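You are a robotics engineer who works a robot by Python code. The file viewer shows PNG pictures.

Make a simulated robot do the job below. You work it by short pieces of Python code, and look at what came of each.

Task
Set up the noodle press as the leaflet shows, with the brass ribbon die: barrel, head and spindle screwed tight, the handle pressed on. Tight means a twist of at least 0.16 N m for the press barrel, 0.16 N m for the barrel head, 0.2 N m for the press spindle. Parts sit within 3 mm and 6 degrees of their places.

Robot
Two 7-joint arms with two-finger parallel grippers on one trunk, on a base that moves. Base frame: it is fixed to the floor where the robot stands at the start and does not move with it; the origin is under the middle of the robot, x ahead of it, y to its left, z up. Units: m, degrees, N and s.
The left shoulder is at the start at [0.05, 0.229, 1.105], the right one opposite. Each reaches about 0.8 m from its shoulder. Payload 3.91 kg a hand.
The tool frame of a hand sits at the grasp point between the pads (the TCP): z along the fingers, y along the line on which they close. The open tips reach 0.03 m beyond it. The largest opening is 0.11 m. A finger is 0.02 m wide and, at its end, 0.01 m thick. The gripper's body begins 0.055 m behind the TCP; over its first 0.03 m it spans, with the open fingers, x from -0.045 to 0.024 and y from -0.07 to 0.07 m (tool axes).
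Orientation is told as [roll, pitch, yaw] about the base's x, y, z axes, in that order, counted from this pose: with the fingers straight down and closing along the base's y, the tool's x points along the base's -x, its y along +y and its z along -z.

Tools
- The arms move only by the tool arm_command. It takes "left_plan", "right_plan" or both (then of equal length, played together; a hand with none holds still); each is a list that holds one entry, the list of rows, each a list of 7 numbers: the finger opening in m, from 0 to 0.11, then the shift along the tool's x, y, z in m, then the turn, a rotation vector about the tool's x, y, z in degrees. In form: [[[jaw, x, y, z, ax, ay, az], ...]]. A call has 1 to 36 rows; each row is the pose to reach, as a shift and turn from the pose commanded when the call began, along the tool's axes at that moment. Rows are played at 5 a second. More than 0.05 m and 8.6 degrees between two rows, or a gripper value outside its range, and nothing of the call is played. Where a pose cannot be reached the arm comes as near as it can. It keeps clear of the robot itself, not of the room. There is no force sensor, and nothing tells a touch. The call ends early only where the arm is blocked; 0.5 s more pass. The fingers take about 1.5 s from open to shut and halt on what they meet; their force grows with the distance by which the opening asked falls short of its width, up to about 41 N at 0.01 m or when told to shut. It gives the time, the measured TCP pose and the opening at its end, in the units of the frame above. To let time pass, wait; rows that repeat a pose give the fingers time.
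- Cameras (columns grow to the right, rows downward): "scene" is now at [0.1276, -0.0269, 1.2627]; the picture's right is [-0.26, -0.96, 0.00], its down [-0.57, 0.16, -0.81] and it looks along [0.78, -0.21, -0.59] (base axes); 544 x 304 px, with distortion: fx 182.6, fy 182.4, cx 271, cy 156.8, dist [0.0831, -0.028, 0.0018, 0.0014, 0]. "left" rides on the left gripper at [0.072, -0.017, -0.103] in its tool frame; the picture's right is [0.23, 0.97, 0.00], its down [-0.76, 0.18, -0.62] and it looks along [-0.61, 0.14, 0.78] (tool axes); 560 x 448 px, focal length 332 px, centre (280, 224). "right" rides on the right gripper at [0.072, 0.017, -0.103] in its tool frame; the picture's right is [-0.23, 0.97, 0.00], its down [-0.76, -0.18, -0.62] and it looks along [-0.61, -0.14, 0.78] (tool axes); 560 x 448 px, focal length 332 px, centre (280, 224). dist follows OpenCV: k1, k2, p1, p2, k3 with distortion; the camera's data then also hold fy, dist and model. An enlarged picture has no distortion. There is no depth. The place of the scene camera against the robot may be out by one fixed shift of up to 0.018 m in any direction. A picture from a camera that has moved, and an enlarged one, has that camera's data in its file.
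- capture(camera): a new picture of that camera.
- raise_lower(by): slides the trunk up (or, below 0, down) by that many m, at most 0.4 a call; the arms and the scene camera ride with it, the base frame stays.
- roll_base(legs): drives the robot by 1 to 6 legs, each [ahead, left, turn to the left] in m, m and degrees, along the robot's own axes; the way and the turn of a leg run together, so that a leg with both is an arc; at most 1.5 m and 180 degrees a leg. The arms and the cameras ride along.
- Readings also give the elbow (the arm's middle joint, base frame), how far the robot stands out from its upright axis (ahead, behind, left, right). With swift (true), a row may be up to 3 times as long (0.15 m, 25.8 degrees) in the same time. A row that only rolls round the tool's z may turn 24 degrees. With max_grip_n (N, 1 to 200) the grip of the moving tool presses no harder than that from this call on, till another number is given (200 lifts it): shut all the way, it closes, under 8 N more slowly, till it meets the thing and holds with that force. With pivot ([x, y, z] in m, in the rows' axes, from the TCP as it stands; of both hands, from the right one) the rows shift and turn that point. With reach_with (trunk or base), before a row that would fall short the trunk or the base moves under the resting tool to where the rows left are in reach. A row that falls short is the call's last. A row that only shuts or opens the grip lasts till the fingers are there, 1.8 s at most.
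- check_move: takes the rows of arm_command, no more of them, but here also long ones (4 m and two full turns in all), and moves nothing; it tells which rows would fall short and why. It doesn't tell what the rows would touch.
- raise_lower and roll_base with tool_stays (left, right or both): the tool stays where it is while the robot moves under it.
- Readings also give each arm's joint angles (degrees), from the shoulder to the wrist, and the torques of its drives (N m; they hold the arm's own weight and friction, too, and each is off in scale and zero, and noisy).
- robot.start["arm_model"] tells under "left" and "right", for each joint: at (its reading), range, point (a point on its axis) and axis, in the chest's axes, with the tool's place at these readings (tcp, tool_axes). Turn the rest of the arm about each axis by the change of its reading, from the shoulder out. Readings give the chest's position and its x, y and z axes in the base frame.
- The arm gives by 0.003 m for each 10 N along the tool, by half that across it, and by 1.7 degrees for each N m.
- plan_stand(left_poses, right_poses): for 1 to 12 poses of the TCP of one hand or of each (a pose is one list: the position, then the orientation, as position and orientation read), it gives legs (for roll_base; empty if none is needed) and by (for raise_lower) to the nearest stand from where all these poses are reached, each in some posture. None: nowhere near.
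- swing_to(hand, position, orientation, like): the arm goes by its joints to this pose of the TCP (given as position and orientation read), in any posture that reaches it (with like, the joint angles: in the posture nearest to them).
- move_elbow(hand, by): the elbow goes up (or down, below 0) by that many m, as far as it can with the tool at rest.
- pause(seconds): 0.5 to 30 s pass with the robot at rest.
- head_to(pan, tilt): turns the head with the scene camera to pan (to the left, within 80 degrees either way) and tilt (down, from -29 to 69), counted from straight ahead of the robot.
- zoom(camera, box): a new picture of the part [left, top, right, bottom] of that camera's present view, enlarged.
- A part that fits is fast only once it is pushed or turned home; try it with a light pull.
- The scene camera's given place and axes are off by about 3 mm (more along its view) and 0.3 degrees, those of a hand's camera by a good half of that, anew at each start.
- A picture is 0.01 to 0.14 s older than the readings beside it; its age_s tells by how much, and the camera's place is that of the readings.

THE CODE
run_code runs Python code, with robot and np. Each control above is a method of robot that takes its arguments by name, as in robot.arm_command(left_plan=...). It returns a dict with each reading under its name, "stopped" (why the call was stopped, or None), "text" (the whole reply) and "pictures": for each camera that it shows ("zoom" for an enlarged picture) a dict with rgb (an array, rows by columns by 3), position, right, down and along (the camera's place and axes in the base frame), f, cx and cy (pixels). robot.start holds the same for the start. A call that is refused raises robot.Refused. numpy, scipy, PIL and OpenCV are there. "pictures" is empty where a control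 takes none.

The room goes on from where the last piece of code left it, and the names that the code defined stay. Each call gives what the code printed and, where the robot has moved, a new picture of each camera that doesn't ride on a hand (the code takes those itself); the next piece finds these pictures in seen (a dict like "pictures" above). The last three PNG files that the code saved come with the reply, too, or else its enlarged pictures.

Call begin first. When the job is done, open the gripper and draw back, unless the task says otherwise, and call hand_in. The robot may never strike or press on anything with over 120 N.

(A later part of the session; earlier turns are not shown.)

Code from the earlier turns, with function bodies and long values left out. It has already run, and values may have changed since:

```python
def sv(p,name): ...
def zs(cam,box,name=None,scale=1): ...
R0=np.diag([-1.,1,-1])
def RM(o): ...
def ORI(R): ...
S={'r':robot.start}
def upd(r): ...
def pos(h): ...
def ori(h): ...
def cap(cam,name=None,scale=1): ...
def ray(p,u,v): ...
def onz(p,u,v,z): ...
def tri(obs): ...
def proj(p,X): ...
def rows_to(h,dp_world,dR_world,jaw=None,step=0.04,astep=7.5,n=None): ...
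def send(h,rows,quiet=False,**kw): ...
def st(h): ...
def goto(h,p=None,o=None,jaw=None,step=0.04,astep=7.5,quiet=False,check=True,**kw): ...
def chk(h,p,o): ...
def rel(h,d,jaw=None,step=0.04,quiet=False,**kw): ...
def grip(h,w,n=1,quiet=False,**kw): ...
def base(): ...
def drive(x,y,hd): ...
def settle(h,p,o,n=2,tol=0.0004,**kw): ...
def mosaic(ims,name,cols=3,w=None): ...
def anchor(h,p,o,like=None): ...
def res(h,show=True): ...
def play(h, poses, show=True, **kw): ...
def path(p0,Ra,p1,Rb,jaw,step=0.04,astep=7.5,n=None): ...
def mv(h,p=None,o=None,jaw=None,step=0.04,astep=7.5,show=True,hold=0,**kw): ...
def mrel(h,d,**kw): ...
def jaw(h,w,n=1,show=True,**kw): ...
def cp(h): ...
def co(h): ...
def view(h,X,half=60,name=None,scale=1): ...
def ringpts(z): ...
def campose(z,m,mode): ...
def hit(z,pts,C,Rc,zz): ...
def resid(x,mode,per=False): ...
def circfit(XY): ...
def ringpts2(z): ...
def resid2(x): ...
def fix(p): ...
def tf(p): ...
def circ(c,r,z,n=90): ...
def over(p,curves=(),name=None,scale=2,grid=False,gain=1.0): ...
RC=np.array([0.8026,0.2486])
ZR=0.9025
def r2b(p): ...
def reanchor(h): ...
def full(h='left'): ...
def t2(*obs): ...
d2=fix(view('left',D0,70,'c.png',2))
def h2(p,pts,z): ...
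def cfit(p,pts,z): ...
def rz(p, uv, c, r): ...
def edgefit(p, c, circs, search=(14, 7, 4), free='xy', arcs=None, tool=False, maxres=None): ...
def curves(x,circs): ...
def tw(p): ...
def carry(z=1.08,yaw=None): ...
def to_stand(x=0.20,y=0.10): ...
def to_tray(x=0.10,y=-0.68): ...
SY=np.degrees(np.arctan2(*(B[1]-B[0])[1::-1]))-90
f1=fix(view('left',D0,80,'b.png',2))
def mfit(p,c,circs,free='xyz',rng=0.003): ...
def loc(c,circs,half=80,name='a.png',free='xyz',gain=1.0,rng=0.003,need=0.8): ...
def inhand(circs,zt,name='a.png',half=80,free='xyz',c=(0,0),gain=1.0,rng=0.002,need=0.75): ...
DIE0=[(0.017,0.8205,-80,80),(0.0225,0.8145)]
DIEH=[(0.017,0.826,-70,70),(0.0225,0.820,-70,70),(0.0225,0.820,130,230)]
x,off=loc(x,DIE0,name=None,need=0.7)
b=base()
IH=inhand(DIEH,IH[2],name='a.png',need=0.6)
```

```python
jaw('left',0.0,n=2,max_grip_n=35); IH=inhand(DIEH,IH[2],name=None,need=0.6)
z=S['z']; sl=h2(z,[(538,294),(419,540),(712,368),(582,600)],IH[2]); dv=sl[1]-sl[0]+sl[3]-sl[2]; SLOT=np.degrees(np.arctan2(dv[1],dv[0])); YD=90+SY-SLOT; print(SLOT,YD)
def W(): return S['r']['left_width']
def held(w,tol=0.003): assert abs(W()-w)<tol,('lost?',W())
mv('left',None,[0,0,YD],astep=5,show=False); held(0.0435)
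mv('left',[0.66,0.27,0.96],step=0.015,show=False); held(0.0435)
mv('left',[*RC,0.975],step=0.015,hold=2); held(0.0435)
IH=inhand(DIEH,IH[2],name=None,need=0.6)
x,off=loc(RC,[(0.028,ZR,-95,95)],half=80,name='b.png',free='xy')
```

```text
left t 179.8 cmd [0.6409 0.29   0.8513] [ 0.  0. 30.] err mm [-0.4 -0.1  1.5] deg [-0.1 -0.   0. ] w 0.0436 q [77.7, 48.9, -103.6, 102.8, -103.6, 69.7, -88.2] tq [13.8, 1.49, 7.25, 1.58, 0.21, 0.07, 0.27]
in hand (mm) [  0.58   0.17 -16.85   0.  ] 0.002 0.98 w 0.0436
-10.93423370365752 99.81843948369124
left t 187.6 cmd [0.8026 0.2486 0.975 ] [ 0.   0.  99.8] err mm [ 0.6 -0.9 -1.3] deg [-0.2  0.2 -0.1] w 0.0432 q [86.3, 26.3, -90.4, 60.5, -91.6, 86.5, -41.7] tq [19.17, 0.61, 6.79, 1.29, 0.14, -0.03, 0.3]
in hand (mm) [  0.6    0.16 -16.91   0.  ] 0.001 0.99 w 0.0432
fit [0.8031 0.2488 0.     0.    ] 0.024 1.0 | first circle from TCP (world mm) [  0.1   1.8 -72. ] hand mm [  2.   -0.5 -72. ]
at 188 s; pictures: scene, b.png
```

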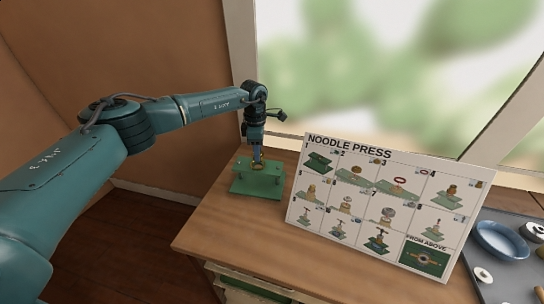

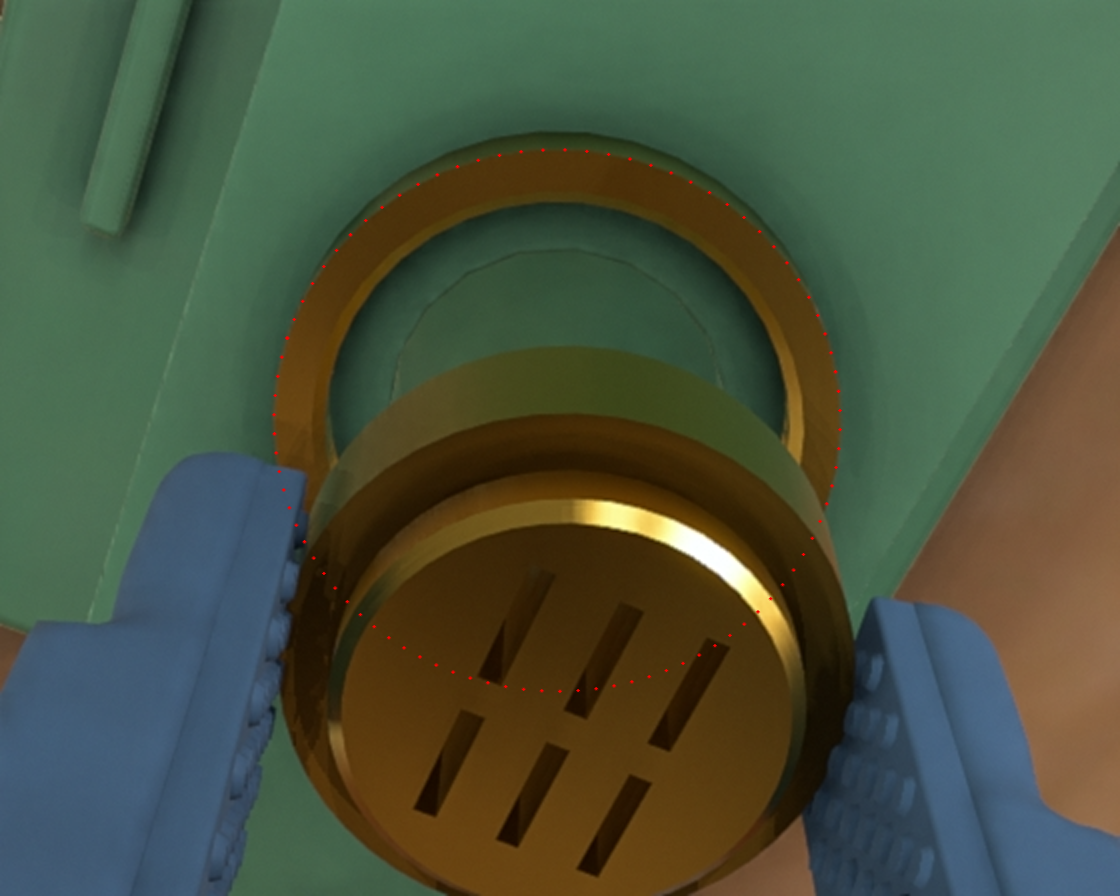

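```python
def align(c,circs,IH,n=3,tol=0.0004,free='xy',half=80,name='a.png',need=0.75,gain=1.0):
    for i in range(n):
        x,off=loc(c,circs,half=half,name=name,free=free,need=need,gain=gain); c=x
        Rw=S['z']['toolR']@R0; d=off-Rw@np.array([IH[0],IH[1],IH[2]]); print('  miss mm',(d*1000).round(1))
        if np.linalg.norm(d[:2])<tol or i==n-1: return x,d
        mrel('left',[d[0],d[1],0],hold=1,show=False)
mrel('left',[0,0.0012,0],show=False); mv('left',[*cp('left')[:2],0.943],step=0.01,hold=2)
x,d=align(RC,[(0.028,ZR,-75,75)],IH,half=90)
```

```text
left t 189.4 cmd [0.8026 0.2498 0.943 ] [ 0.   0.  99.8] err mm [ 0.4 -0.6 -0.3] deg [-0.2  0.2 -0.1] w 0.0432 q [83.3, 25.8, -91.1, 59.2, -92.8, 83.4, -42.3] tq [18.47, 0.71, 6.67, 1.47, 0.23, 0.07, 0.34]
fit [0.8023 0.2494 0.     0.    ] 0.035 0.98 | first circle from TCP (world mm) [ -0.4   1.  -41.1] hand mm [  1.2   0.1 -41.1]
  miss mm [ -0.1   0.5 -24.2]
fit [0.8037 0.248  0.     0.    ] 0.117 0.67 | first circle from TCP (world mm) [  0.5  -1.6 -40.8] hand mm [ -1.5  -0.3 -40.8]
Traceback (most recent call last):
  File "code36", line 8, in <module>
    x,d=align(RC,[(0.028,ZR,-75,75)],IH,half=90)
        ~~~~~^^^^^^^^^^^^^^^^^^^^^^^^^^^^^^^^^^^
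  File "code36", line 3, in align
    x,off=loc(c,circs,half=half,name=name,free=free,need=need,gain=gain); c=x
          ~~~^^^^^^^^^^^^^^^^^^^^^^^^^^^^^^^^^^^^^^^^^^^^^^^^^^^^^^^^^^^
  File "code32", line 20, in loc
    assert fr>=need,'poor fit'
           ^^^^^^^^
AssertionError: poor fit
at 190 s; pictures: scene, a.png
```

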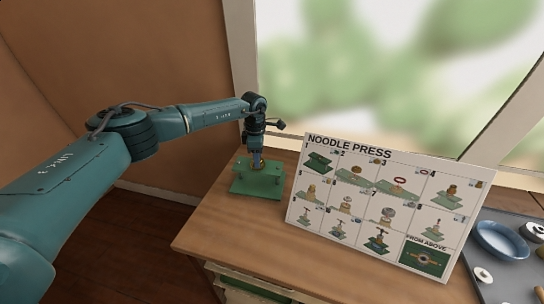

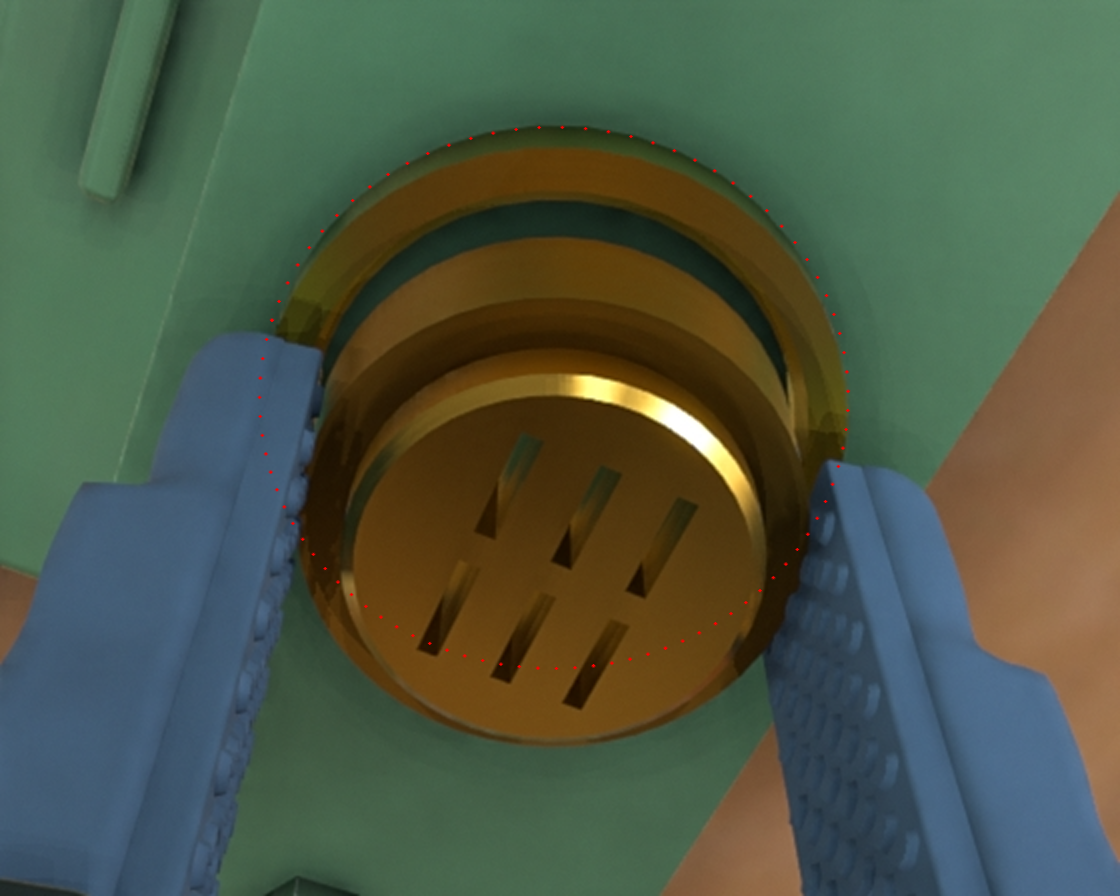

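```python
RGN=[(0.028,ZR,-70,70),(0.028,ZR-0.006,-45,45),(0.0228,ZR-0.0012,-40,40)]
x,d=align(RC,RGN,IH,half=90,need=0.7)
assert np.linalg.norm(d[:2])<0.0007
mrel('left',[0,0,-0.0065],step=0.002,hold=2)
IH2=inhand(DIEH,IH[2],name=None,need=0.6)
x,d=align(RC,RGN[:2],IH,half=90,need=0.6,n=1,name='b.png')
```

```text
fit [0.803  0.2495 0.     0.    ] 0.05 0.91 | first circle from TCP (world mm) [ -0.2  -0.1 -40.8] hand mm [  0.    0.1 -40.8]
  miss mm [  0.1  -0.6 -23.9]
fit [0.8025 0.2487 0.     0.    ] 0.053 0.78 | first circle from TCP (world mm) [ -0.5   0.6 -40.1] hand mm [  0.8   0.2 -40.1]
  miss mm [ -0.1   0.1 -23.2]
left t 191.7 cmd [0.8026 0.2497 0.9365] [ 0.   0.  99.8] err mm [-1.   1.3 -1.2] deg [-0.2  0.2 -0.1] w 0.0432 q [82.7, 25.7, -91.3, 58.9, -93.1, 82.7, -42.5] tq [18.95, 0.85, 6.48, 1.32, 0.28, 0.11, 0.24]
in hand (mm) [  0.56   0.14 -16.8    0.  ] 0.001 0.98 w 0.0432
fit [0.8023 0.2496 0.     0.    ] 0.027 1.0 | first circle from TCP (world mm) [ -0.1   0.2 -33.3] hand mm [  0.3   0.  -33.3]
  miss mm [  0.2  -0.3 -16.4]
at 192 s; pictures: scene, a.png, b.png
```

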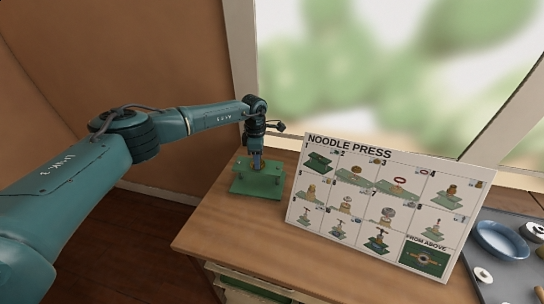

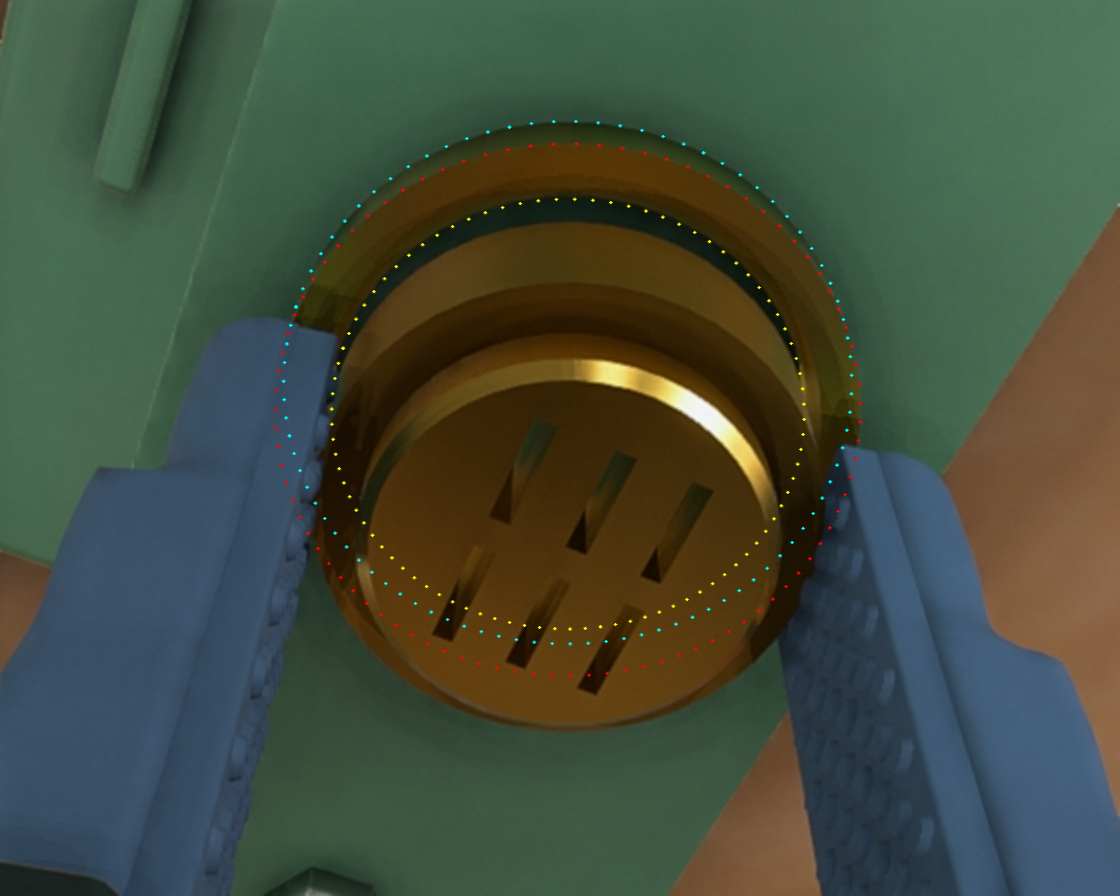

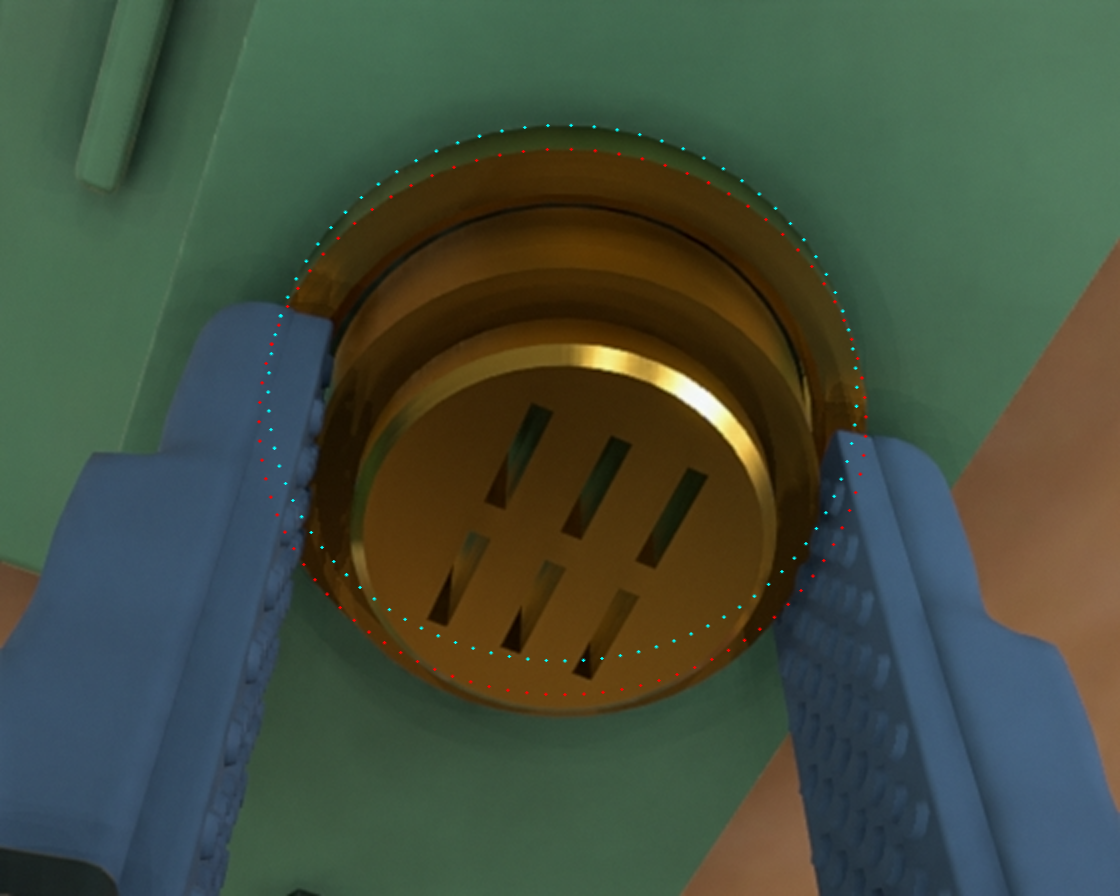

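```python
mrel('left',[0,0,-0.0025],step=0.001,hold=2)
jaw('left',0.058)
mrel('left',[0,0,0.03],step=0.015,hold=2)
DS=[(0.017,0.9155,-80,80),(0.0225,0.9095,-80,80),(0.0225,0.9095,100,260)]
x,off=loc(RC,DS,name='a.png',need=0.6)
x2,e,fr=mfit(S['z'],RC,RGN[:2],'xyz'); print('ring',x2,e,fr)
mv('left',[0.74,0.25,0.97],[0,-25,0],hold=2)
z=fix(view('left',[*RC,0.905],60,'b.png',2))
```

```text
left t 192.8 cmd [0.8026 0.2497 0.934 ] [ 0.   0.  99.8] err mm [ 0.9  0.1 -0.3] deg [-0.2  0.2 -0.1] w 0.0432 q [82.5, 25.5, -91.3, 58.4, -93.1, 82.5, -42.8] tq [18.8, 1.11, 6.78, 0.83, 0.0, 0.11, 0.28]
left t 193.4 cmd [0.8026 0.2497 0.934 ] [ 0.   0.  99.8] err mm [ 1.1  0.5 -0.2] deg [-0.3  0.1 -0.1] w 0.0573 q [82.5, 25.5, -91.3, 58.3, -93.1, 82.5, -42.8] tq [17.51, 0.17, 6.25, 1.13, 0.26, 0.08, 0.28]
left t 194.4 cmd [0.8026 0.2497 0.964 ] [ 0.   0.  99.8] err mm [-0.8  0.1 -0.6] deg [-0.3  0.1 -0.1] w 0.0573 q [85.2, 26.4, -90.4, 60.4, -92.2, 85.6, -41.9] tq [16.97, 0.51, 6.01, 0.79, 0.29, 0.03, 0.2]
fit [0.8028 0.2473 0.0032 0.    ] 0.078 0.7 | first circle from TCP (world mm) [  1.2   0.1 -45.8] hand mm [  0.1  -1.4 -45.8]
ring [0.802  0.2475 0.0005 0.    ] 0.032 1.0
left t 197.7 cmd [0.74 0.25 0.97] [ -0. -25.  -0.] err mm [ 0.3 -0.4 -0.2] deg [ 0.2 -0.  -0.2] w 0.0573 q [91.6, 43.9, -103.0, 103.5, -115.8, 68.5, -109.1] tq [13.84, 0.06, 7.04, 0.4, -0.07, -0.01, 0.28]
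at 198 s; pictures: scene, a.png, b.png
```

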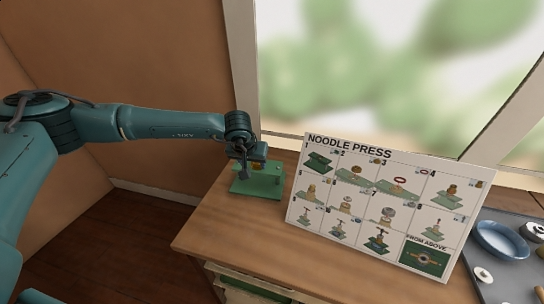

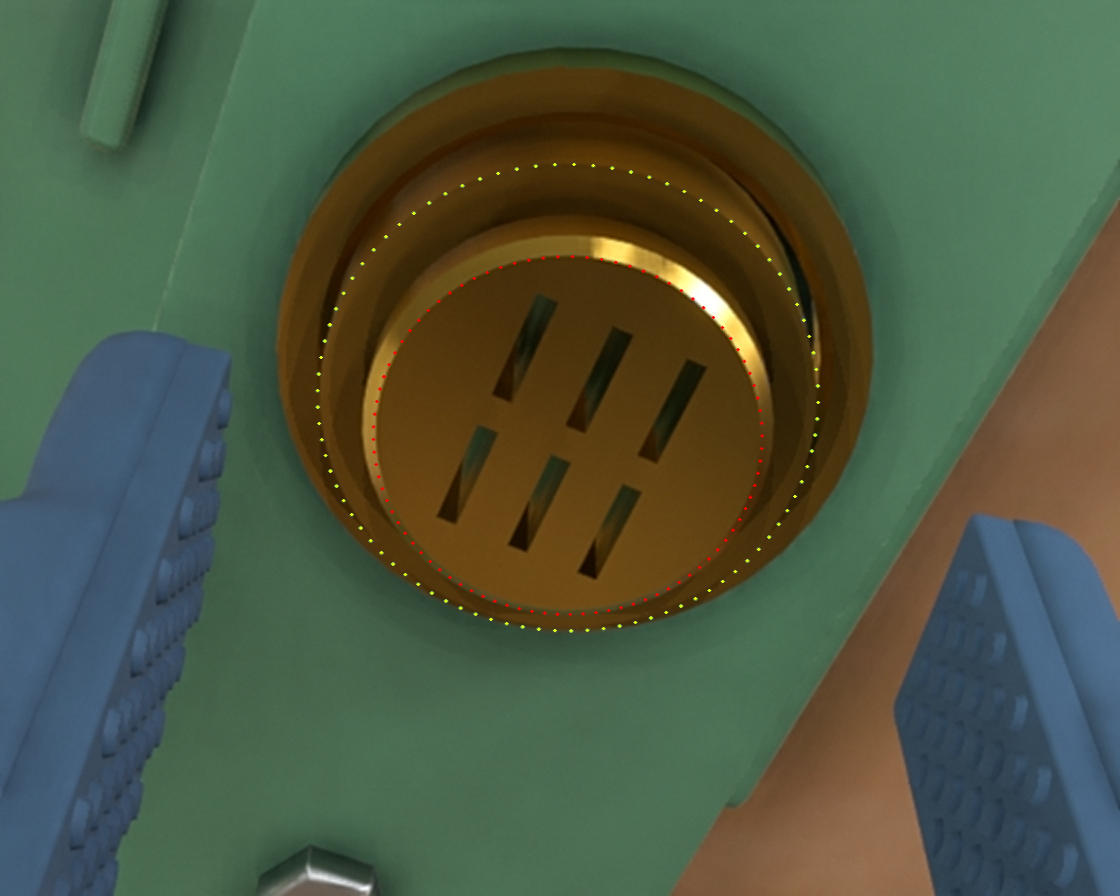

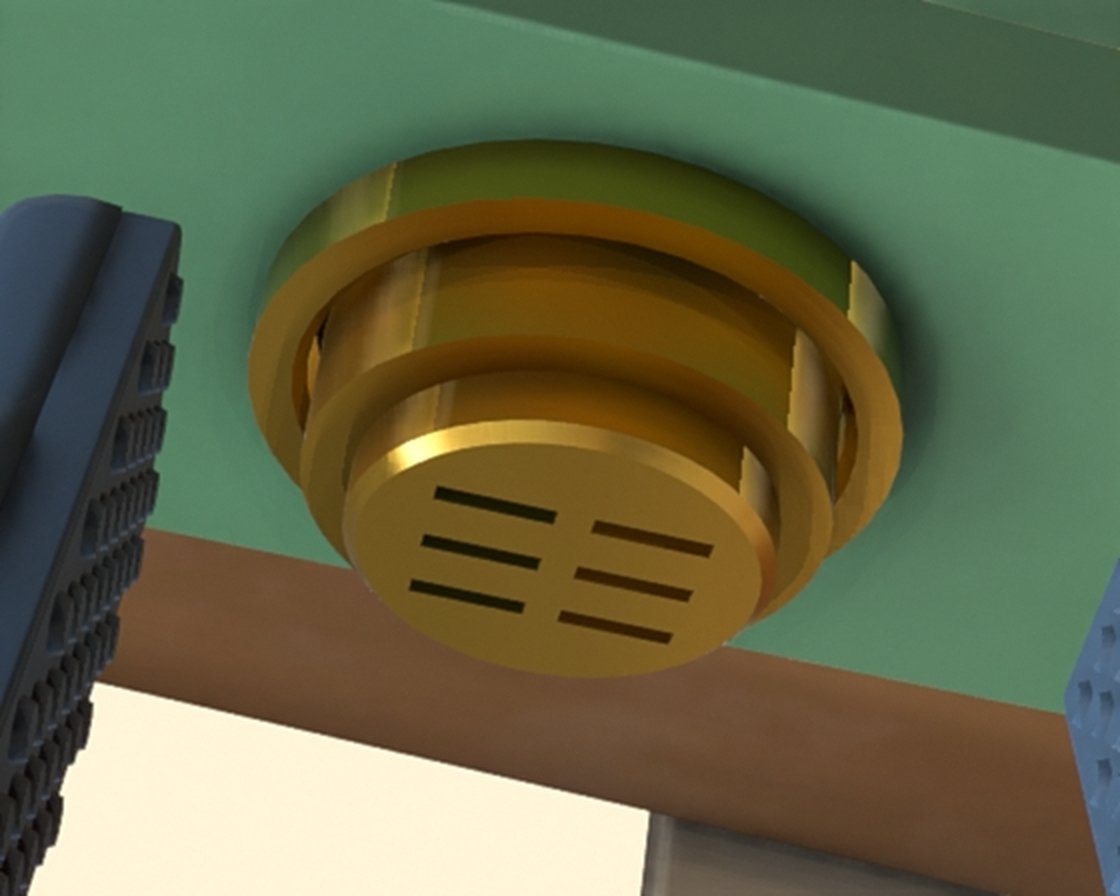

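```python
xr,e,fr=mfit(z,RC,[(0.028,ZR,-95,95),(0.028,ZR-0.006,-60,60)],'xyz'); print(xr,e,fr)
xd,e,fr=mfit(z,RC,[(0.017,0.9175),(0.0225,0.9115,-95,95)],'xyz'); print(xd,e,fr, 'top above ring top',0.9175+xd[2]-ZR-xr[2])
over(z,curves(xr,[(0.028,ZR),(0.028,ZR-0.006)])+curves(xd,[(0.017,0.9175),(0.0225,0.9115)]),'a.png')
# die's height as seen on the table
q=f1; xq,e,fr=mfit(q,[0.5789,0.2678],[(0.017,0.821),(0.0225,0.815)],'xyz'); print(xq,e,fr,rz(q,(552,260),xq,0.0225))
print('white bottom',rz(d2,(965,450),W0:=[0.4989,-0.5428],0.0225),rz(d2,(963,510),W0,0.0225))
```

```text
[0.8031 0.2496 0.0004 0.    ] 0.024 1.0
[ 0.8038  0.2498 -0.0006  0.    ] 0.023 0.95 top above ring top 0.013979243457206464
[0.5788 0.2678 0.0001 0.    ] 0.01 0.99 [0.8024, 0.6047]
white bottom [0.8072, 0.7465] [0.8203, 0.7621]
at 198 s; pictures: a.png
```

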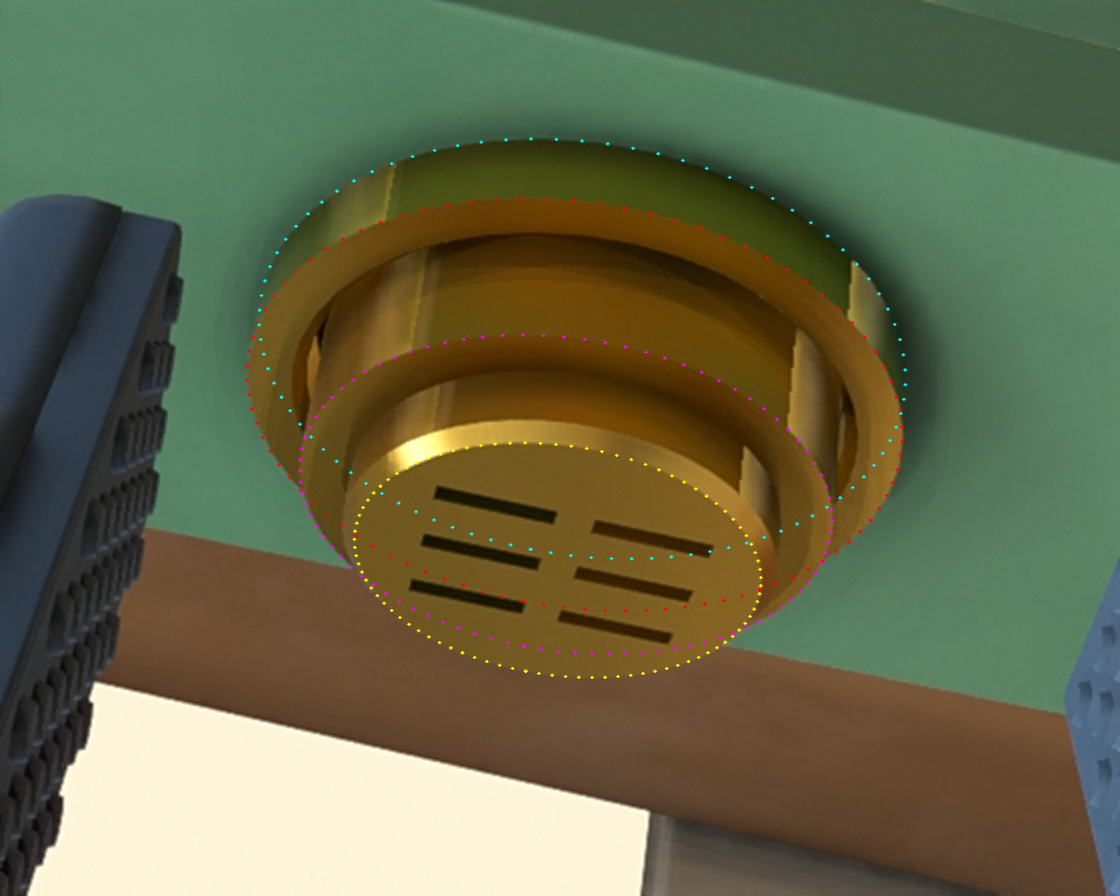

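```python
mv('left',[0.72,0.25,1.02],[0,0,0],show=False); carry(1.05); to_tray()
G0=np.array([0.5757,-0.5563,0.812])
mv('left',[0.575,-0.556,0.97],[0,0,0],hold=2); g1=fix(view('left',G0,60,'a.png',2))
mv('left',[0.50,-0.556,0.95],[0,0,0],hold=2); g2=fix(view('left',G0,60,'b.png',2))
```

```text
base [ 0.159   0.1003 -4.4   ] None t 202.2 out [0.378, 0.295, 0.543, 0.58]
base [ 0.0727 -0.6825 -5.3   ] None t 209.5 out [0.379, 0.295, 0.543, 0.58]
base [ 0.098  -0.6791 -5.2   ] None t 210.7 out [0.379, 0.295, 0.543, 0.58]
left t 211.3 cmd [ 0.4487 -0.5099  1.048 ] [ 0.   0.  -0.5] err mm [0.4 0.2 0.3] deg [-0.1  0.  -0. ] w 0.0573 q [102.3, 58.5, -95.7, 131.5, -82.0, 89.3, -102.8] tq [10.37, -0.67, 5.77, -0.22, 0.34, 0.03, 0.27]
chest [0.0972, -0.6807, 1.2029]
left t 213.7 cmd [ 0.575 -0.556  0.97 ] [0. 0. 0.] err mm [-1.6 -0.1 -0.6] deg [ 0.1 -0.1  0. ] w 0.0573 q [92.0, 40.2, -100.4, 101.0, -90.4, 80.8, -114.2] tq [14.0, 0.55, 6.94, 0.21, 0.17, -0.02, 0.32]
left t 214.6 cmd [ 0.5   -0.556  0.95 ] [0. 0. 0.] err mm [-1.2 -1.4 -1.2] deg [-0.1 -0.   0.1] w 0.0573 q [90.2, 45.0, -103.3, 117.5, -96.0, 78.4, -101.7] tq [12.77, -0.26, 7.1, 0.83, 0.34, 0.16, 0.21]
at 215 s; pictures: scene, a.png, b.png
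```

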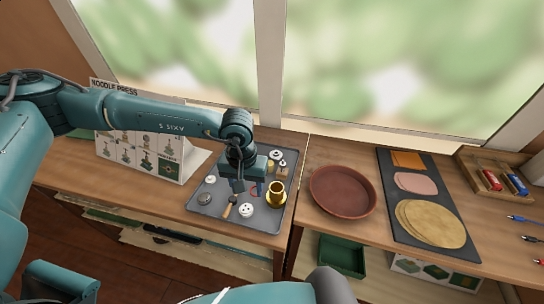

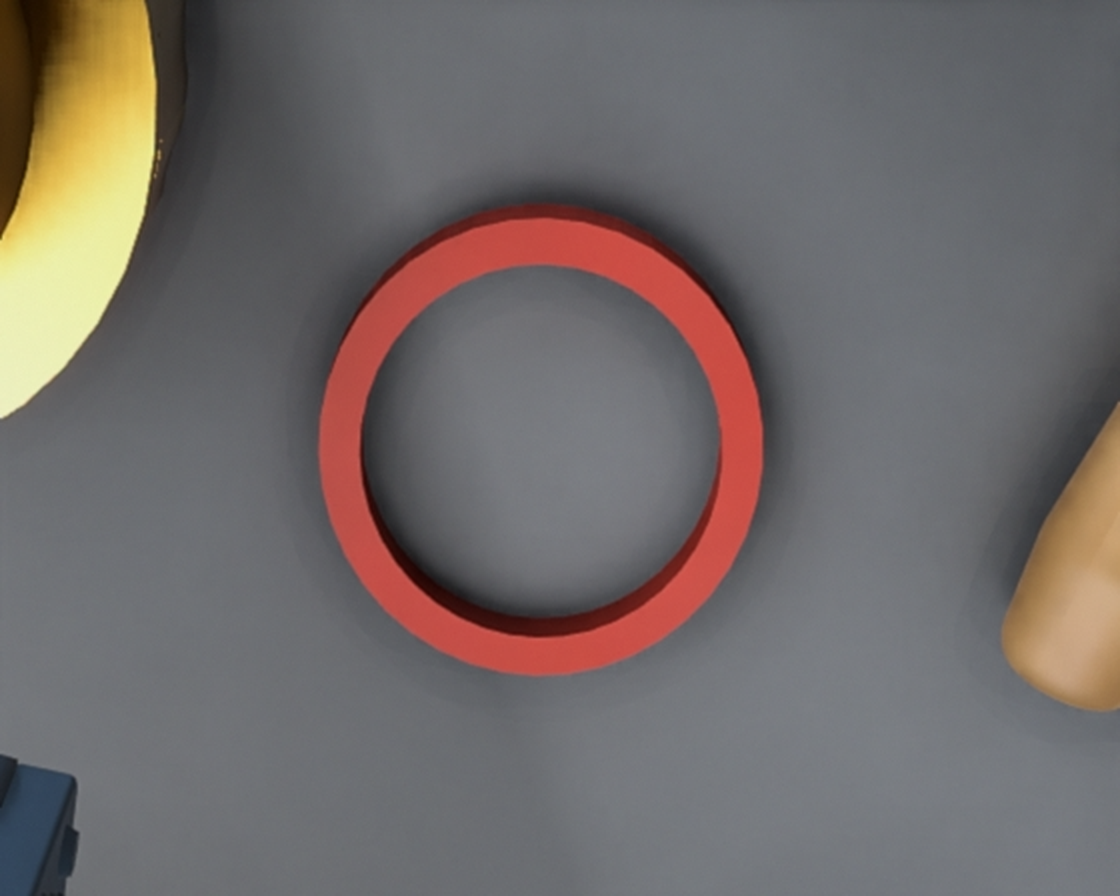

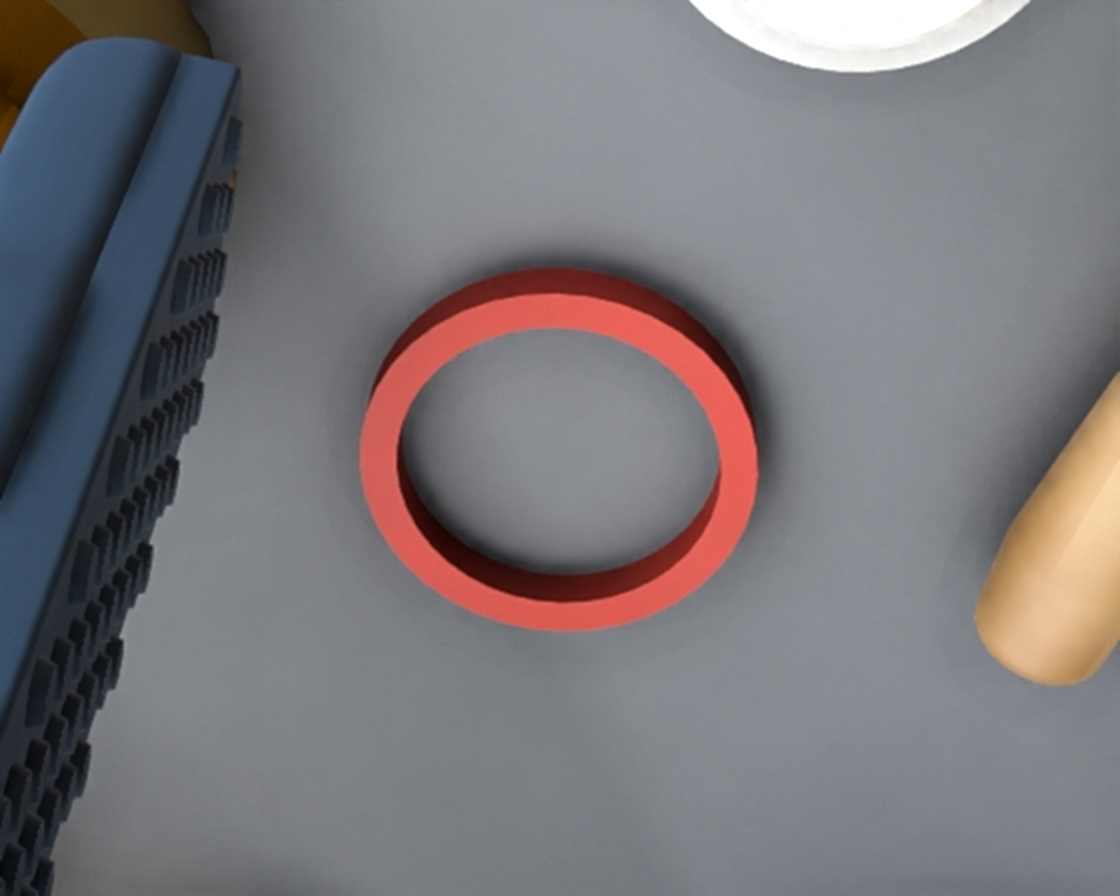

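```python
for z in (0.809,0.811,0.813):
    print(z,cfit(g1,[(319,446),(763,440),(540,218),(545,676)],z),cfit(g2,[(360,455),(758,470),(555,293),(566,632)],z))
z=0.811
print(cfit(g1,[(361,446),(721,446),(540,265),(543,636)],z),cfit(g2,[(398,455),(720,467),(555,328),(566,602)],z))
q,_=cfit(g2,[(360,455),(758,470),(555,293),(566,632)],z); print(rz(g2,(555,268),q,q[2]))
print('handle end',t2((g1,1070,690),(g2,1040,665)))
over(fix(g1['full']),[],'a.png');
```

```text
0.809 (array([ 0.5787, -0.5578,  0.0229]), np.float64(0.02)) (array([ 0.5814, -0.5562,  0.0232]), np.float64(0.06))
0.811 (array([ 0.5781, -0.5579,  0.0227]), np.float64(0.02)) (array([ 0.5801, -0.5563,  0.023 ]), np.float64(0.05))
0.813 (array([ 0.5775, -0.5581,  0.0225]), np.float64(0.02)) (array([ 0.5789, -0.5565,  0.0228]), np.float64(0.05))
(array([ 0.578 , -0.558 ,  0.0184]), np.float64(0.01)) (array([ 0.5801, -0.5564,  0.0186]), np.float64(0.03))
[0.8052, 0.7202]
handle end (array([ 0.5836, -0.4999,  0.8259]), [0.0012, 0.0012])
at 215 s; pictures: a.png
```

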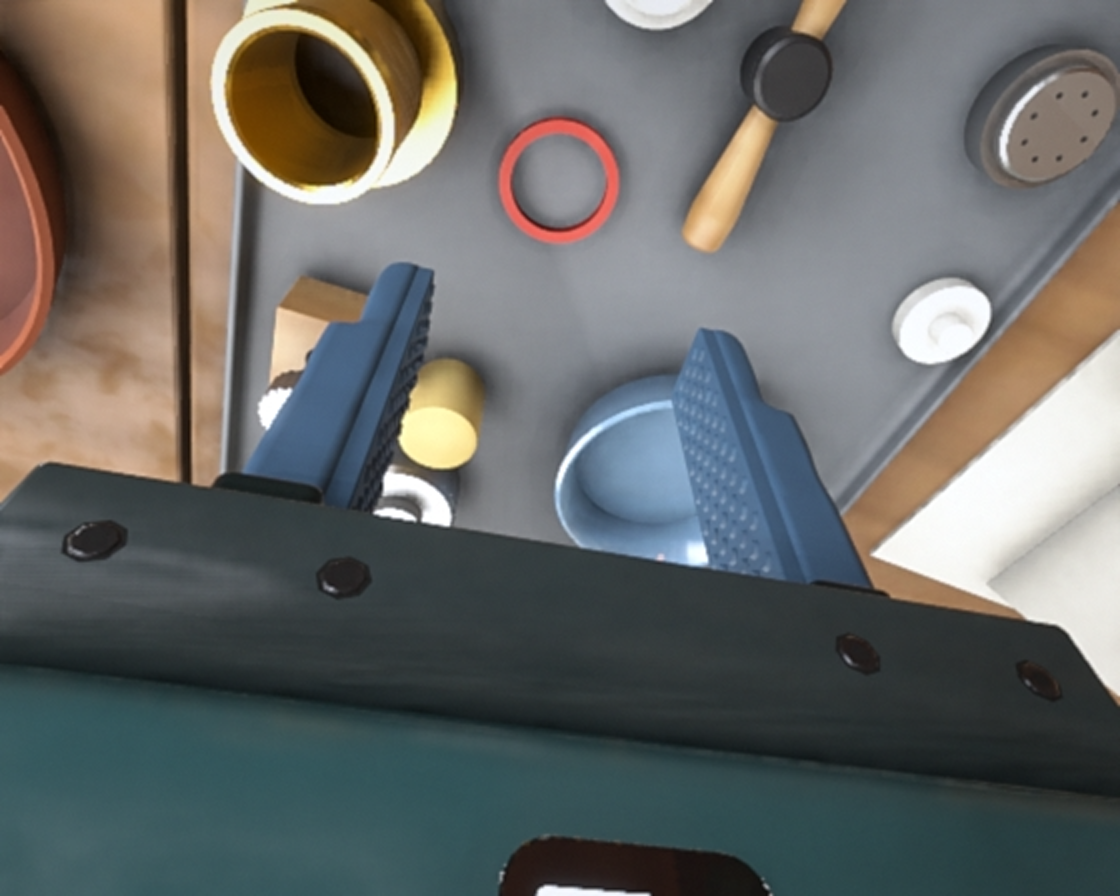

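```python
GK=[(0.02275,0.8115),(0.01845,0.8115),(0.02275,0.8057,-50,50),(0.01845,0.8057,130,230)]
mv('left',[0.579,-0.557,0.96],[0,0,90],jaw=0.062,hold=1)
x,off=loc([0.579,-0.557],GK,name=None,half=60)
mrel('left',[off[0],off[1],0],show=False); mv('left',[*cp('left')[:2],0.86],step=0.02,hold=2)
x,off=loc(x,GK,name='a.png'); over(fix(S['z']['full']),[],'b.png');
print(mfit(S['z'],x,GK,'xy'))
```

```text
left t 218.0 cmd [ 0.579 -0.557  0.96 ] [ 0.  0. 90.] err mm [-0.5  1.2  0.8] deg [0.1 0.2 0. ] w 0.0615 q [88.9, 39.6, -99.2, 98.7, -92.1, 80.4, -25.5] tq [13.92, -0.06, 7.08, 0.67, 0.2, 0.0, 0.21]
fit [ 0.5796 -0.5561  0.0008  0.    ] 0.049 0.99 | first circle from TCP (world mm) [   0.1    0.9 -148.6] hand mm [   0.6   -0.4 -148.6]
left t 220.0 cmd [ 0.5791 -0.5561  0.86  ] [ 0.  0. 90.] err mm [-1.3  0.8 -1.2] deg [0.1 0.3 0. ] w 0.0615 q [78.5, 36.5, -103.2, 92.4, -100.4, 70.7, -26.1] tq [15.03, 1.08, 6.64, 1.52, 0.11, -0.03, 0.32]
fit [ 0.5811 -0.556   0.0004  0.    ] 0.047 1.0 | first circle from TCP (world mm) [  1.9   0.8 -47.8] hand mm [  0.7  -2.1 -47.8]
(array([ 0.5811, -0.5558,  0.    ,  0.    ]), 0.051, 1.0)
at 220 s; pictures: scene, a.png, b.png
```

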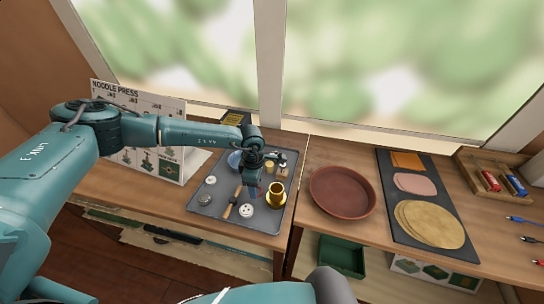

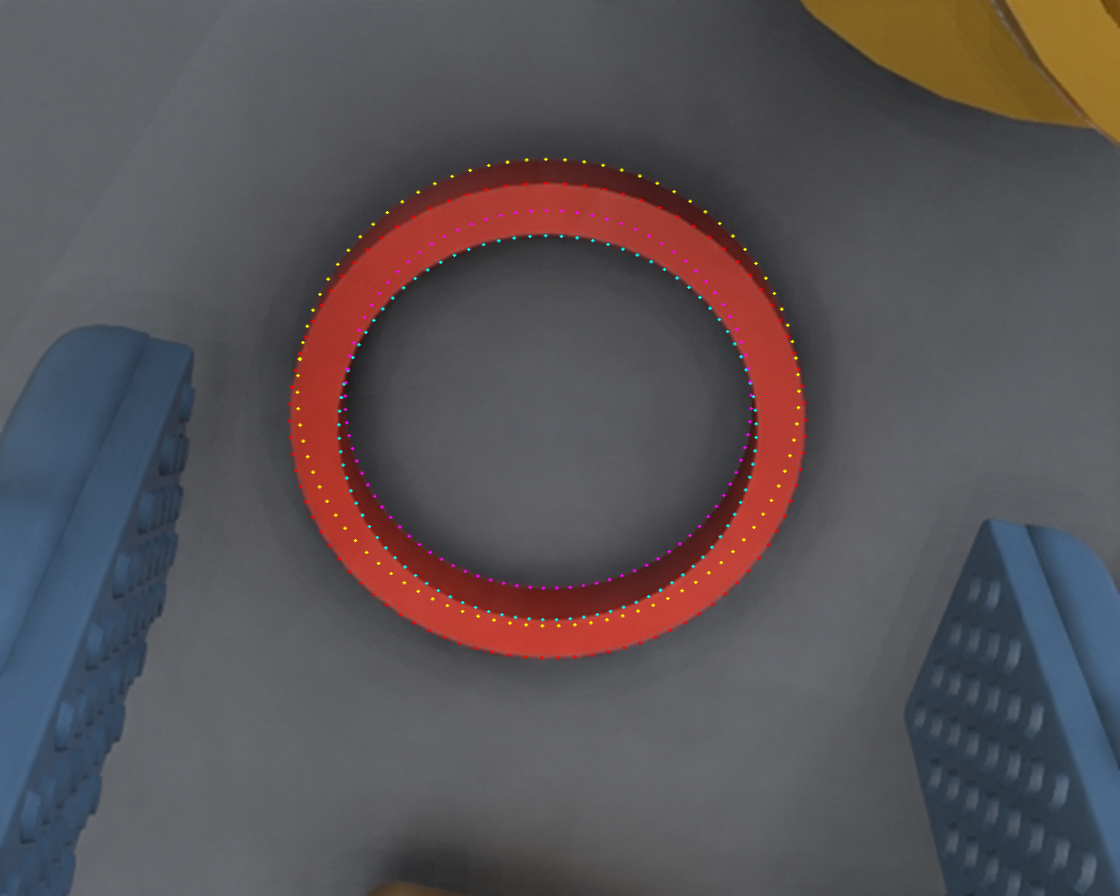

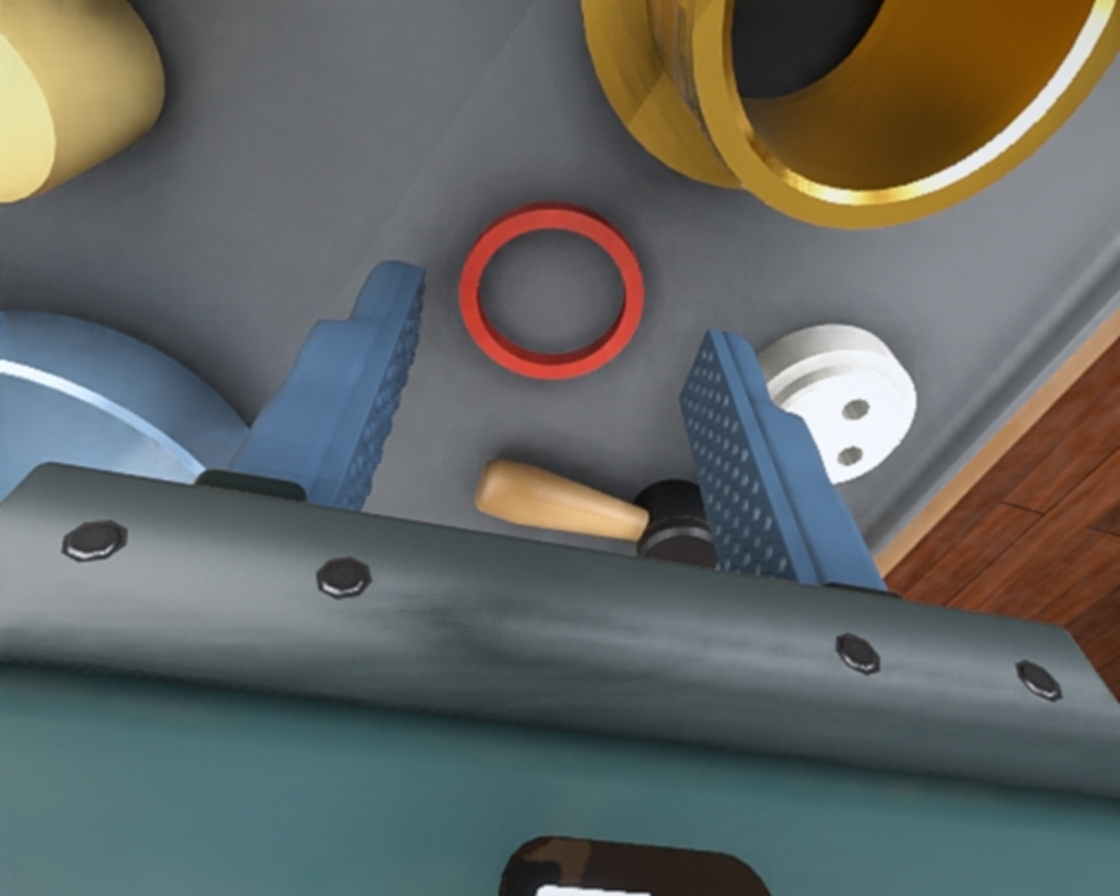

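```python
mrel('left',[off[0],off[1],-0.019],step=0.008,hold=2)
x,off=loc(x,GK,name=None,need=0.7)
mrel('left',[off[0],off[1],off[2]+0.0245],step=0.002,hold=2)
x,off=loc(x,GK,name='b.png',need=0.7)
jaw('left',0.0,n=2,max_grip_n=25)
GKH=[(0.02275,0.8115,-60,60),(0.02275,0.8115,125,235),(0.01845,0.8115),(0.02275,0.8057,-45,45),(0.01845,0.8057,130,230)]
IH=inhand(GKH,-0.0245,name=None)
mrel('left',[0,0,0.012],step=0.004,hold=1)
IH=inhand(GKH,IH[2],name='a.png')
```

```text
left t 221.1 cmd [ 0.581  -0.5553  0.841 ] [ 0.  0. 90.] err mm [-1.6 -1.8  1.2] deg [ 0.1  0.3 -0.1] w 0.0615 q [76.6, 35.3, -103.7, 89.7, -101.3, 69.0, -27.1] tq [15.09, 1.11, 6.58, 1.55, 0.17, 0.02, 0.32]
fit [ 0.5795 -0.5566  0.0006  0.    ] 0.05 1.0 | first circle from TCP (world mm) [ -1.1   1.4 -29.8] hand mm [  1.4   1.  -29.8]
left t 222.2 cmd [ 0.5798 -0.5538  0.8357] [ 0.  0. 90.] err mm [ 0.5 -0.9  1.4] deg [0.1 0.2 0. ] w 0.0615 q [76.1, 35.4, -103.9, 89.5, -101.8, 68.3, -27.2] tq [14.46, 1.21, 6.71, 1.76, 0.26, 0.06, 0.3]
fit [ 0.5799 -0.5573  0.0006  0.    ] 0.053 1.0 | first circle from TCP (world mm) [ -0.2  -0.9 -24.7] hand mm [ -0.9   0.1 -24.7]
left t 223.6 cmd [ 0.5798 -0.5538  0.8357] [ 0.  0. 90.] err mm [ 0.5 -0.9  1.4] deg [0.1 0.2 0. ] w 0.044 q [76.1, 35.5, -103.9, 89.5, -101.8, 68.4, -27.2] tq [14.72, 1.15, 6.51, 1.47, 0.27, 0.05, 0.26]
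in hand (mm) [ -1.     0.03 -24.58   0.  ] 0.051 1.0 w 0.044
left t 224.5 cmd [ 0.5798 -0.5538  0.8477] [ 0.  0. 90.] err mm [ 1.4 -0.8 -0.4] deg [0.1 0.2 0. ] w 0.044 q [77.2, 36.1, -103.3, 90.6, -101.0, 69.6, -27.2] tq [14.04, 0.87, 6.45, 1.37, 0.31, 0.1, 0.25]
in hand (mm) [ -1.01   0.04 -24.56   0.  ] 0.054 0.99 w 0.044
at 225 s; pictures: scene, b.png, a.png
```

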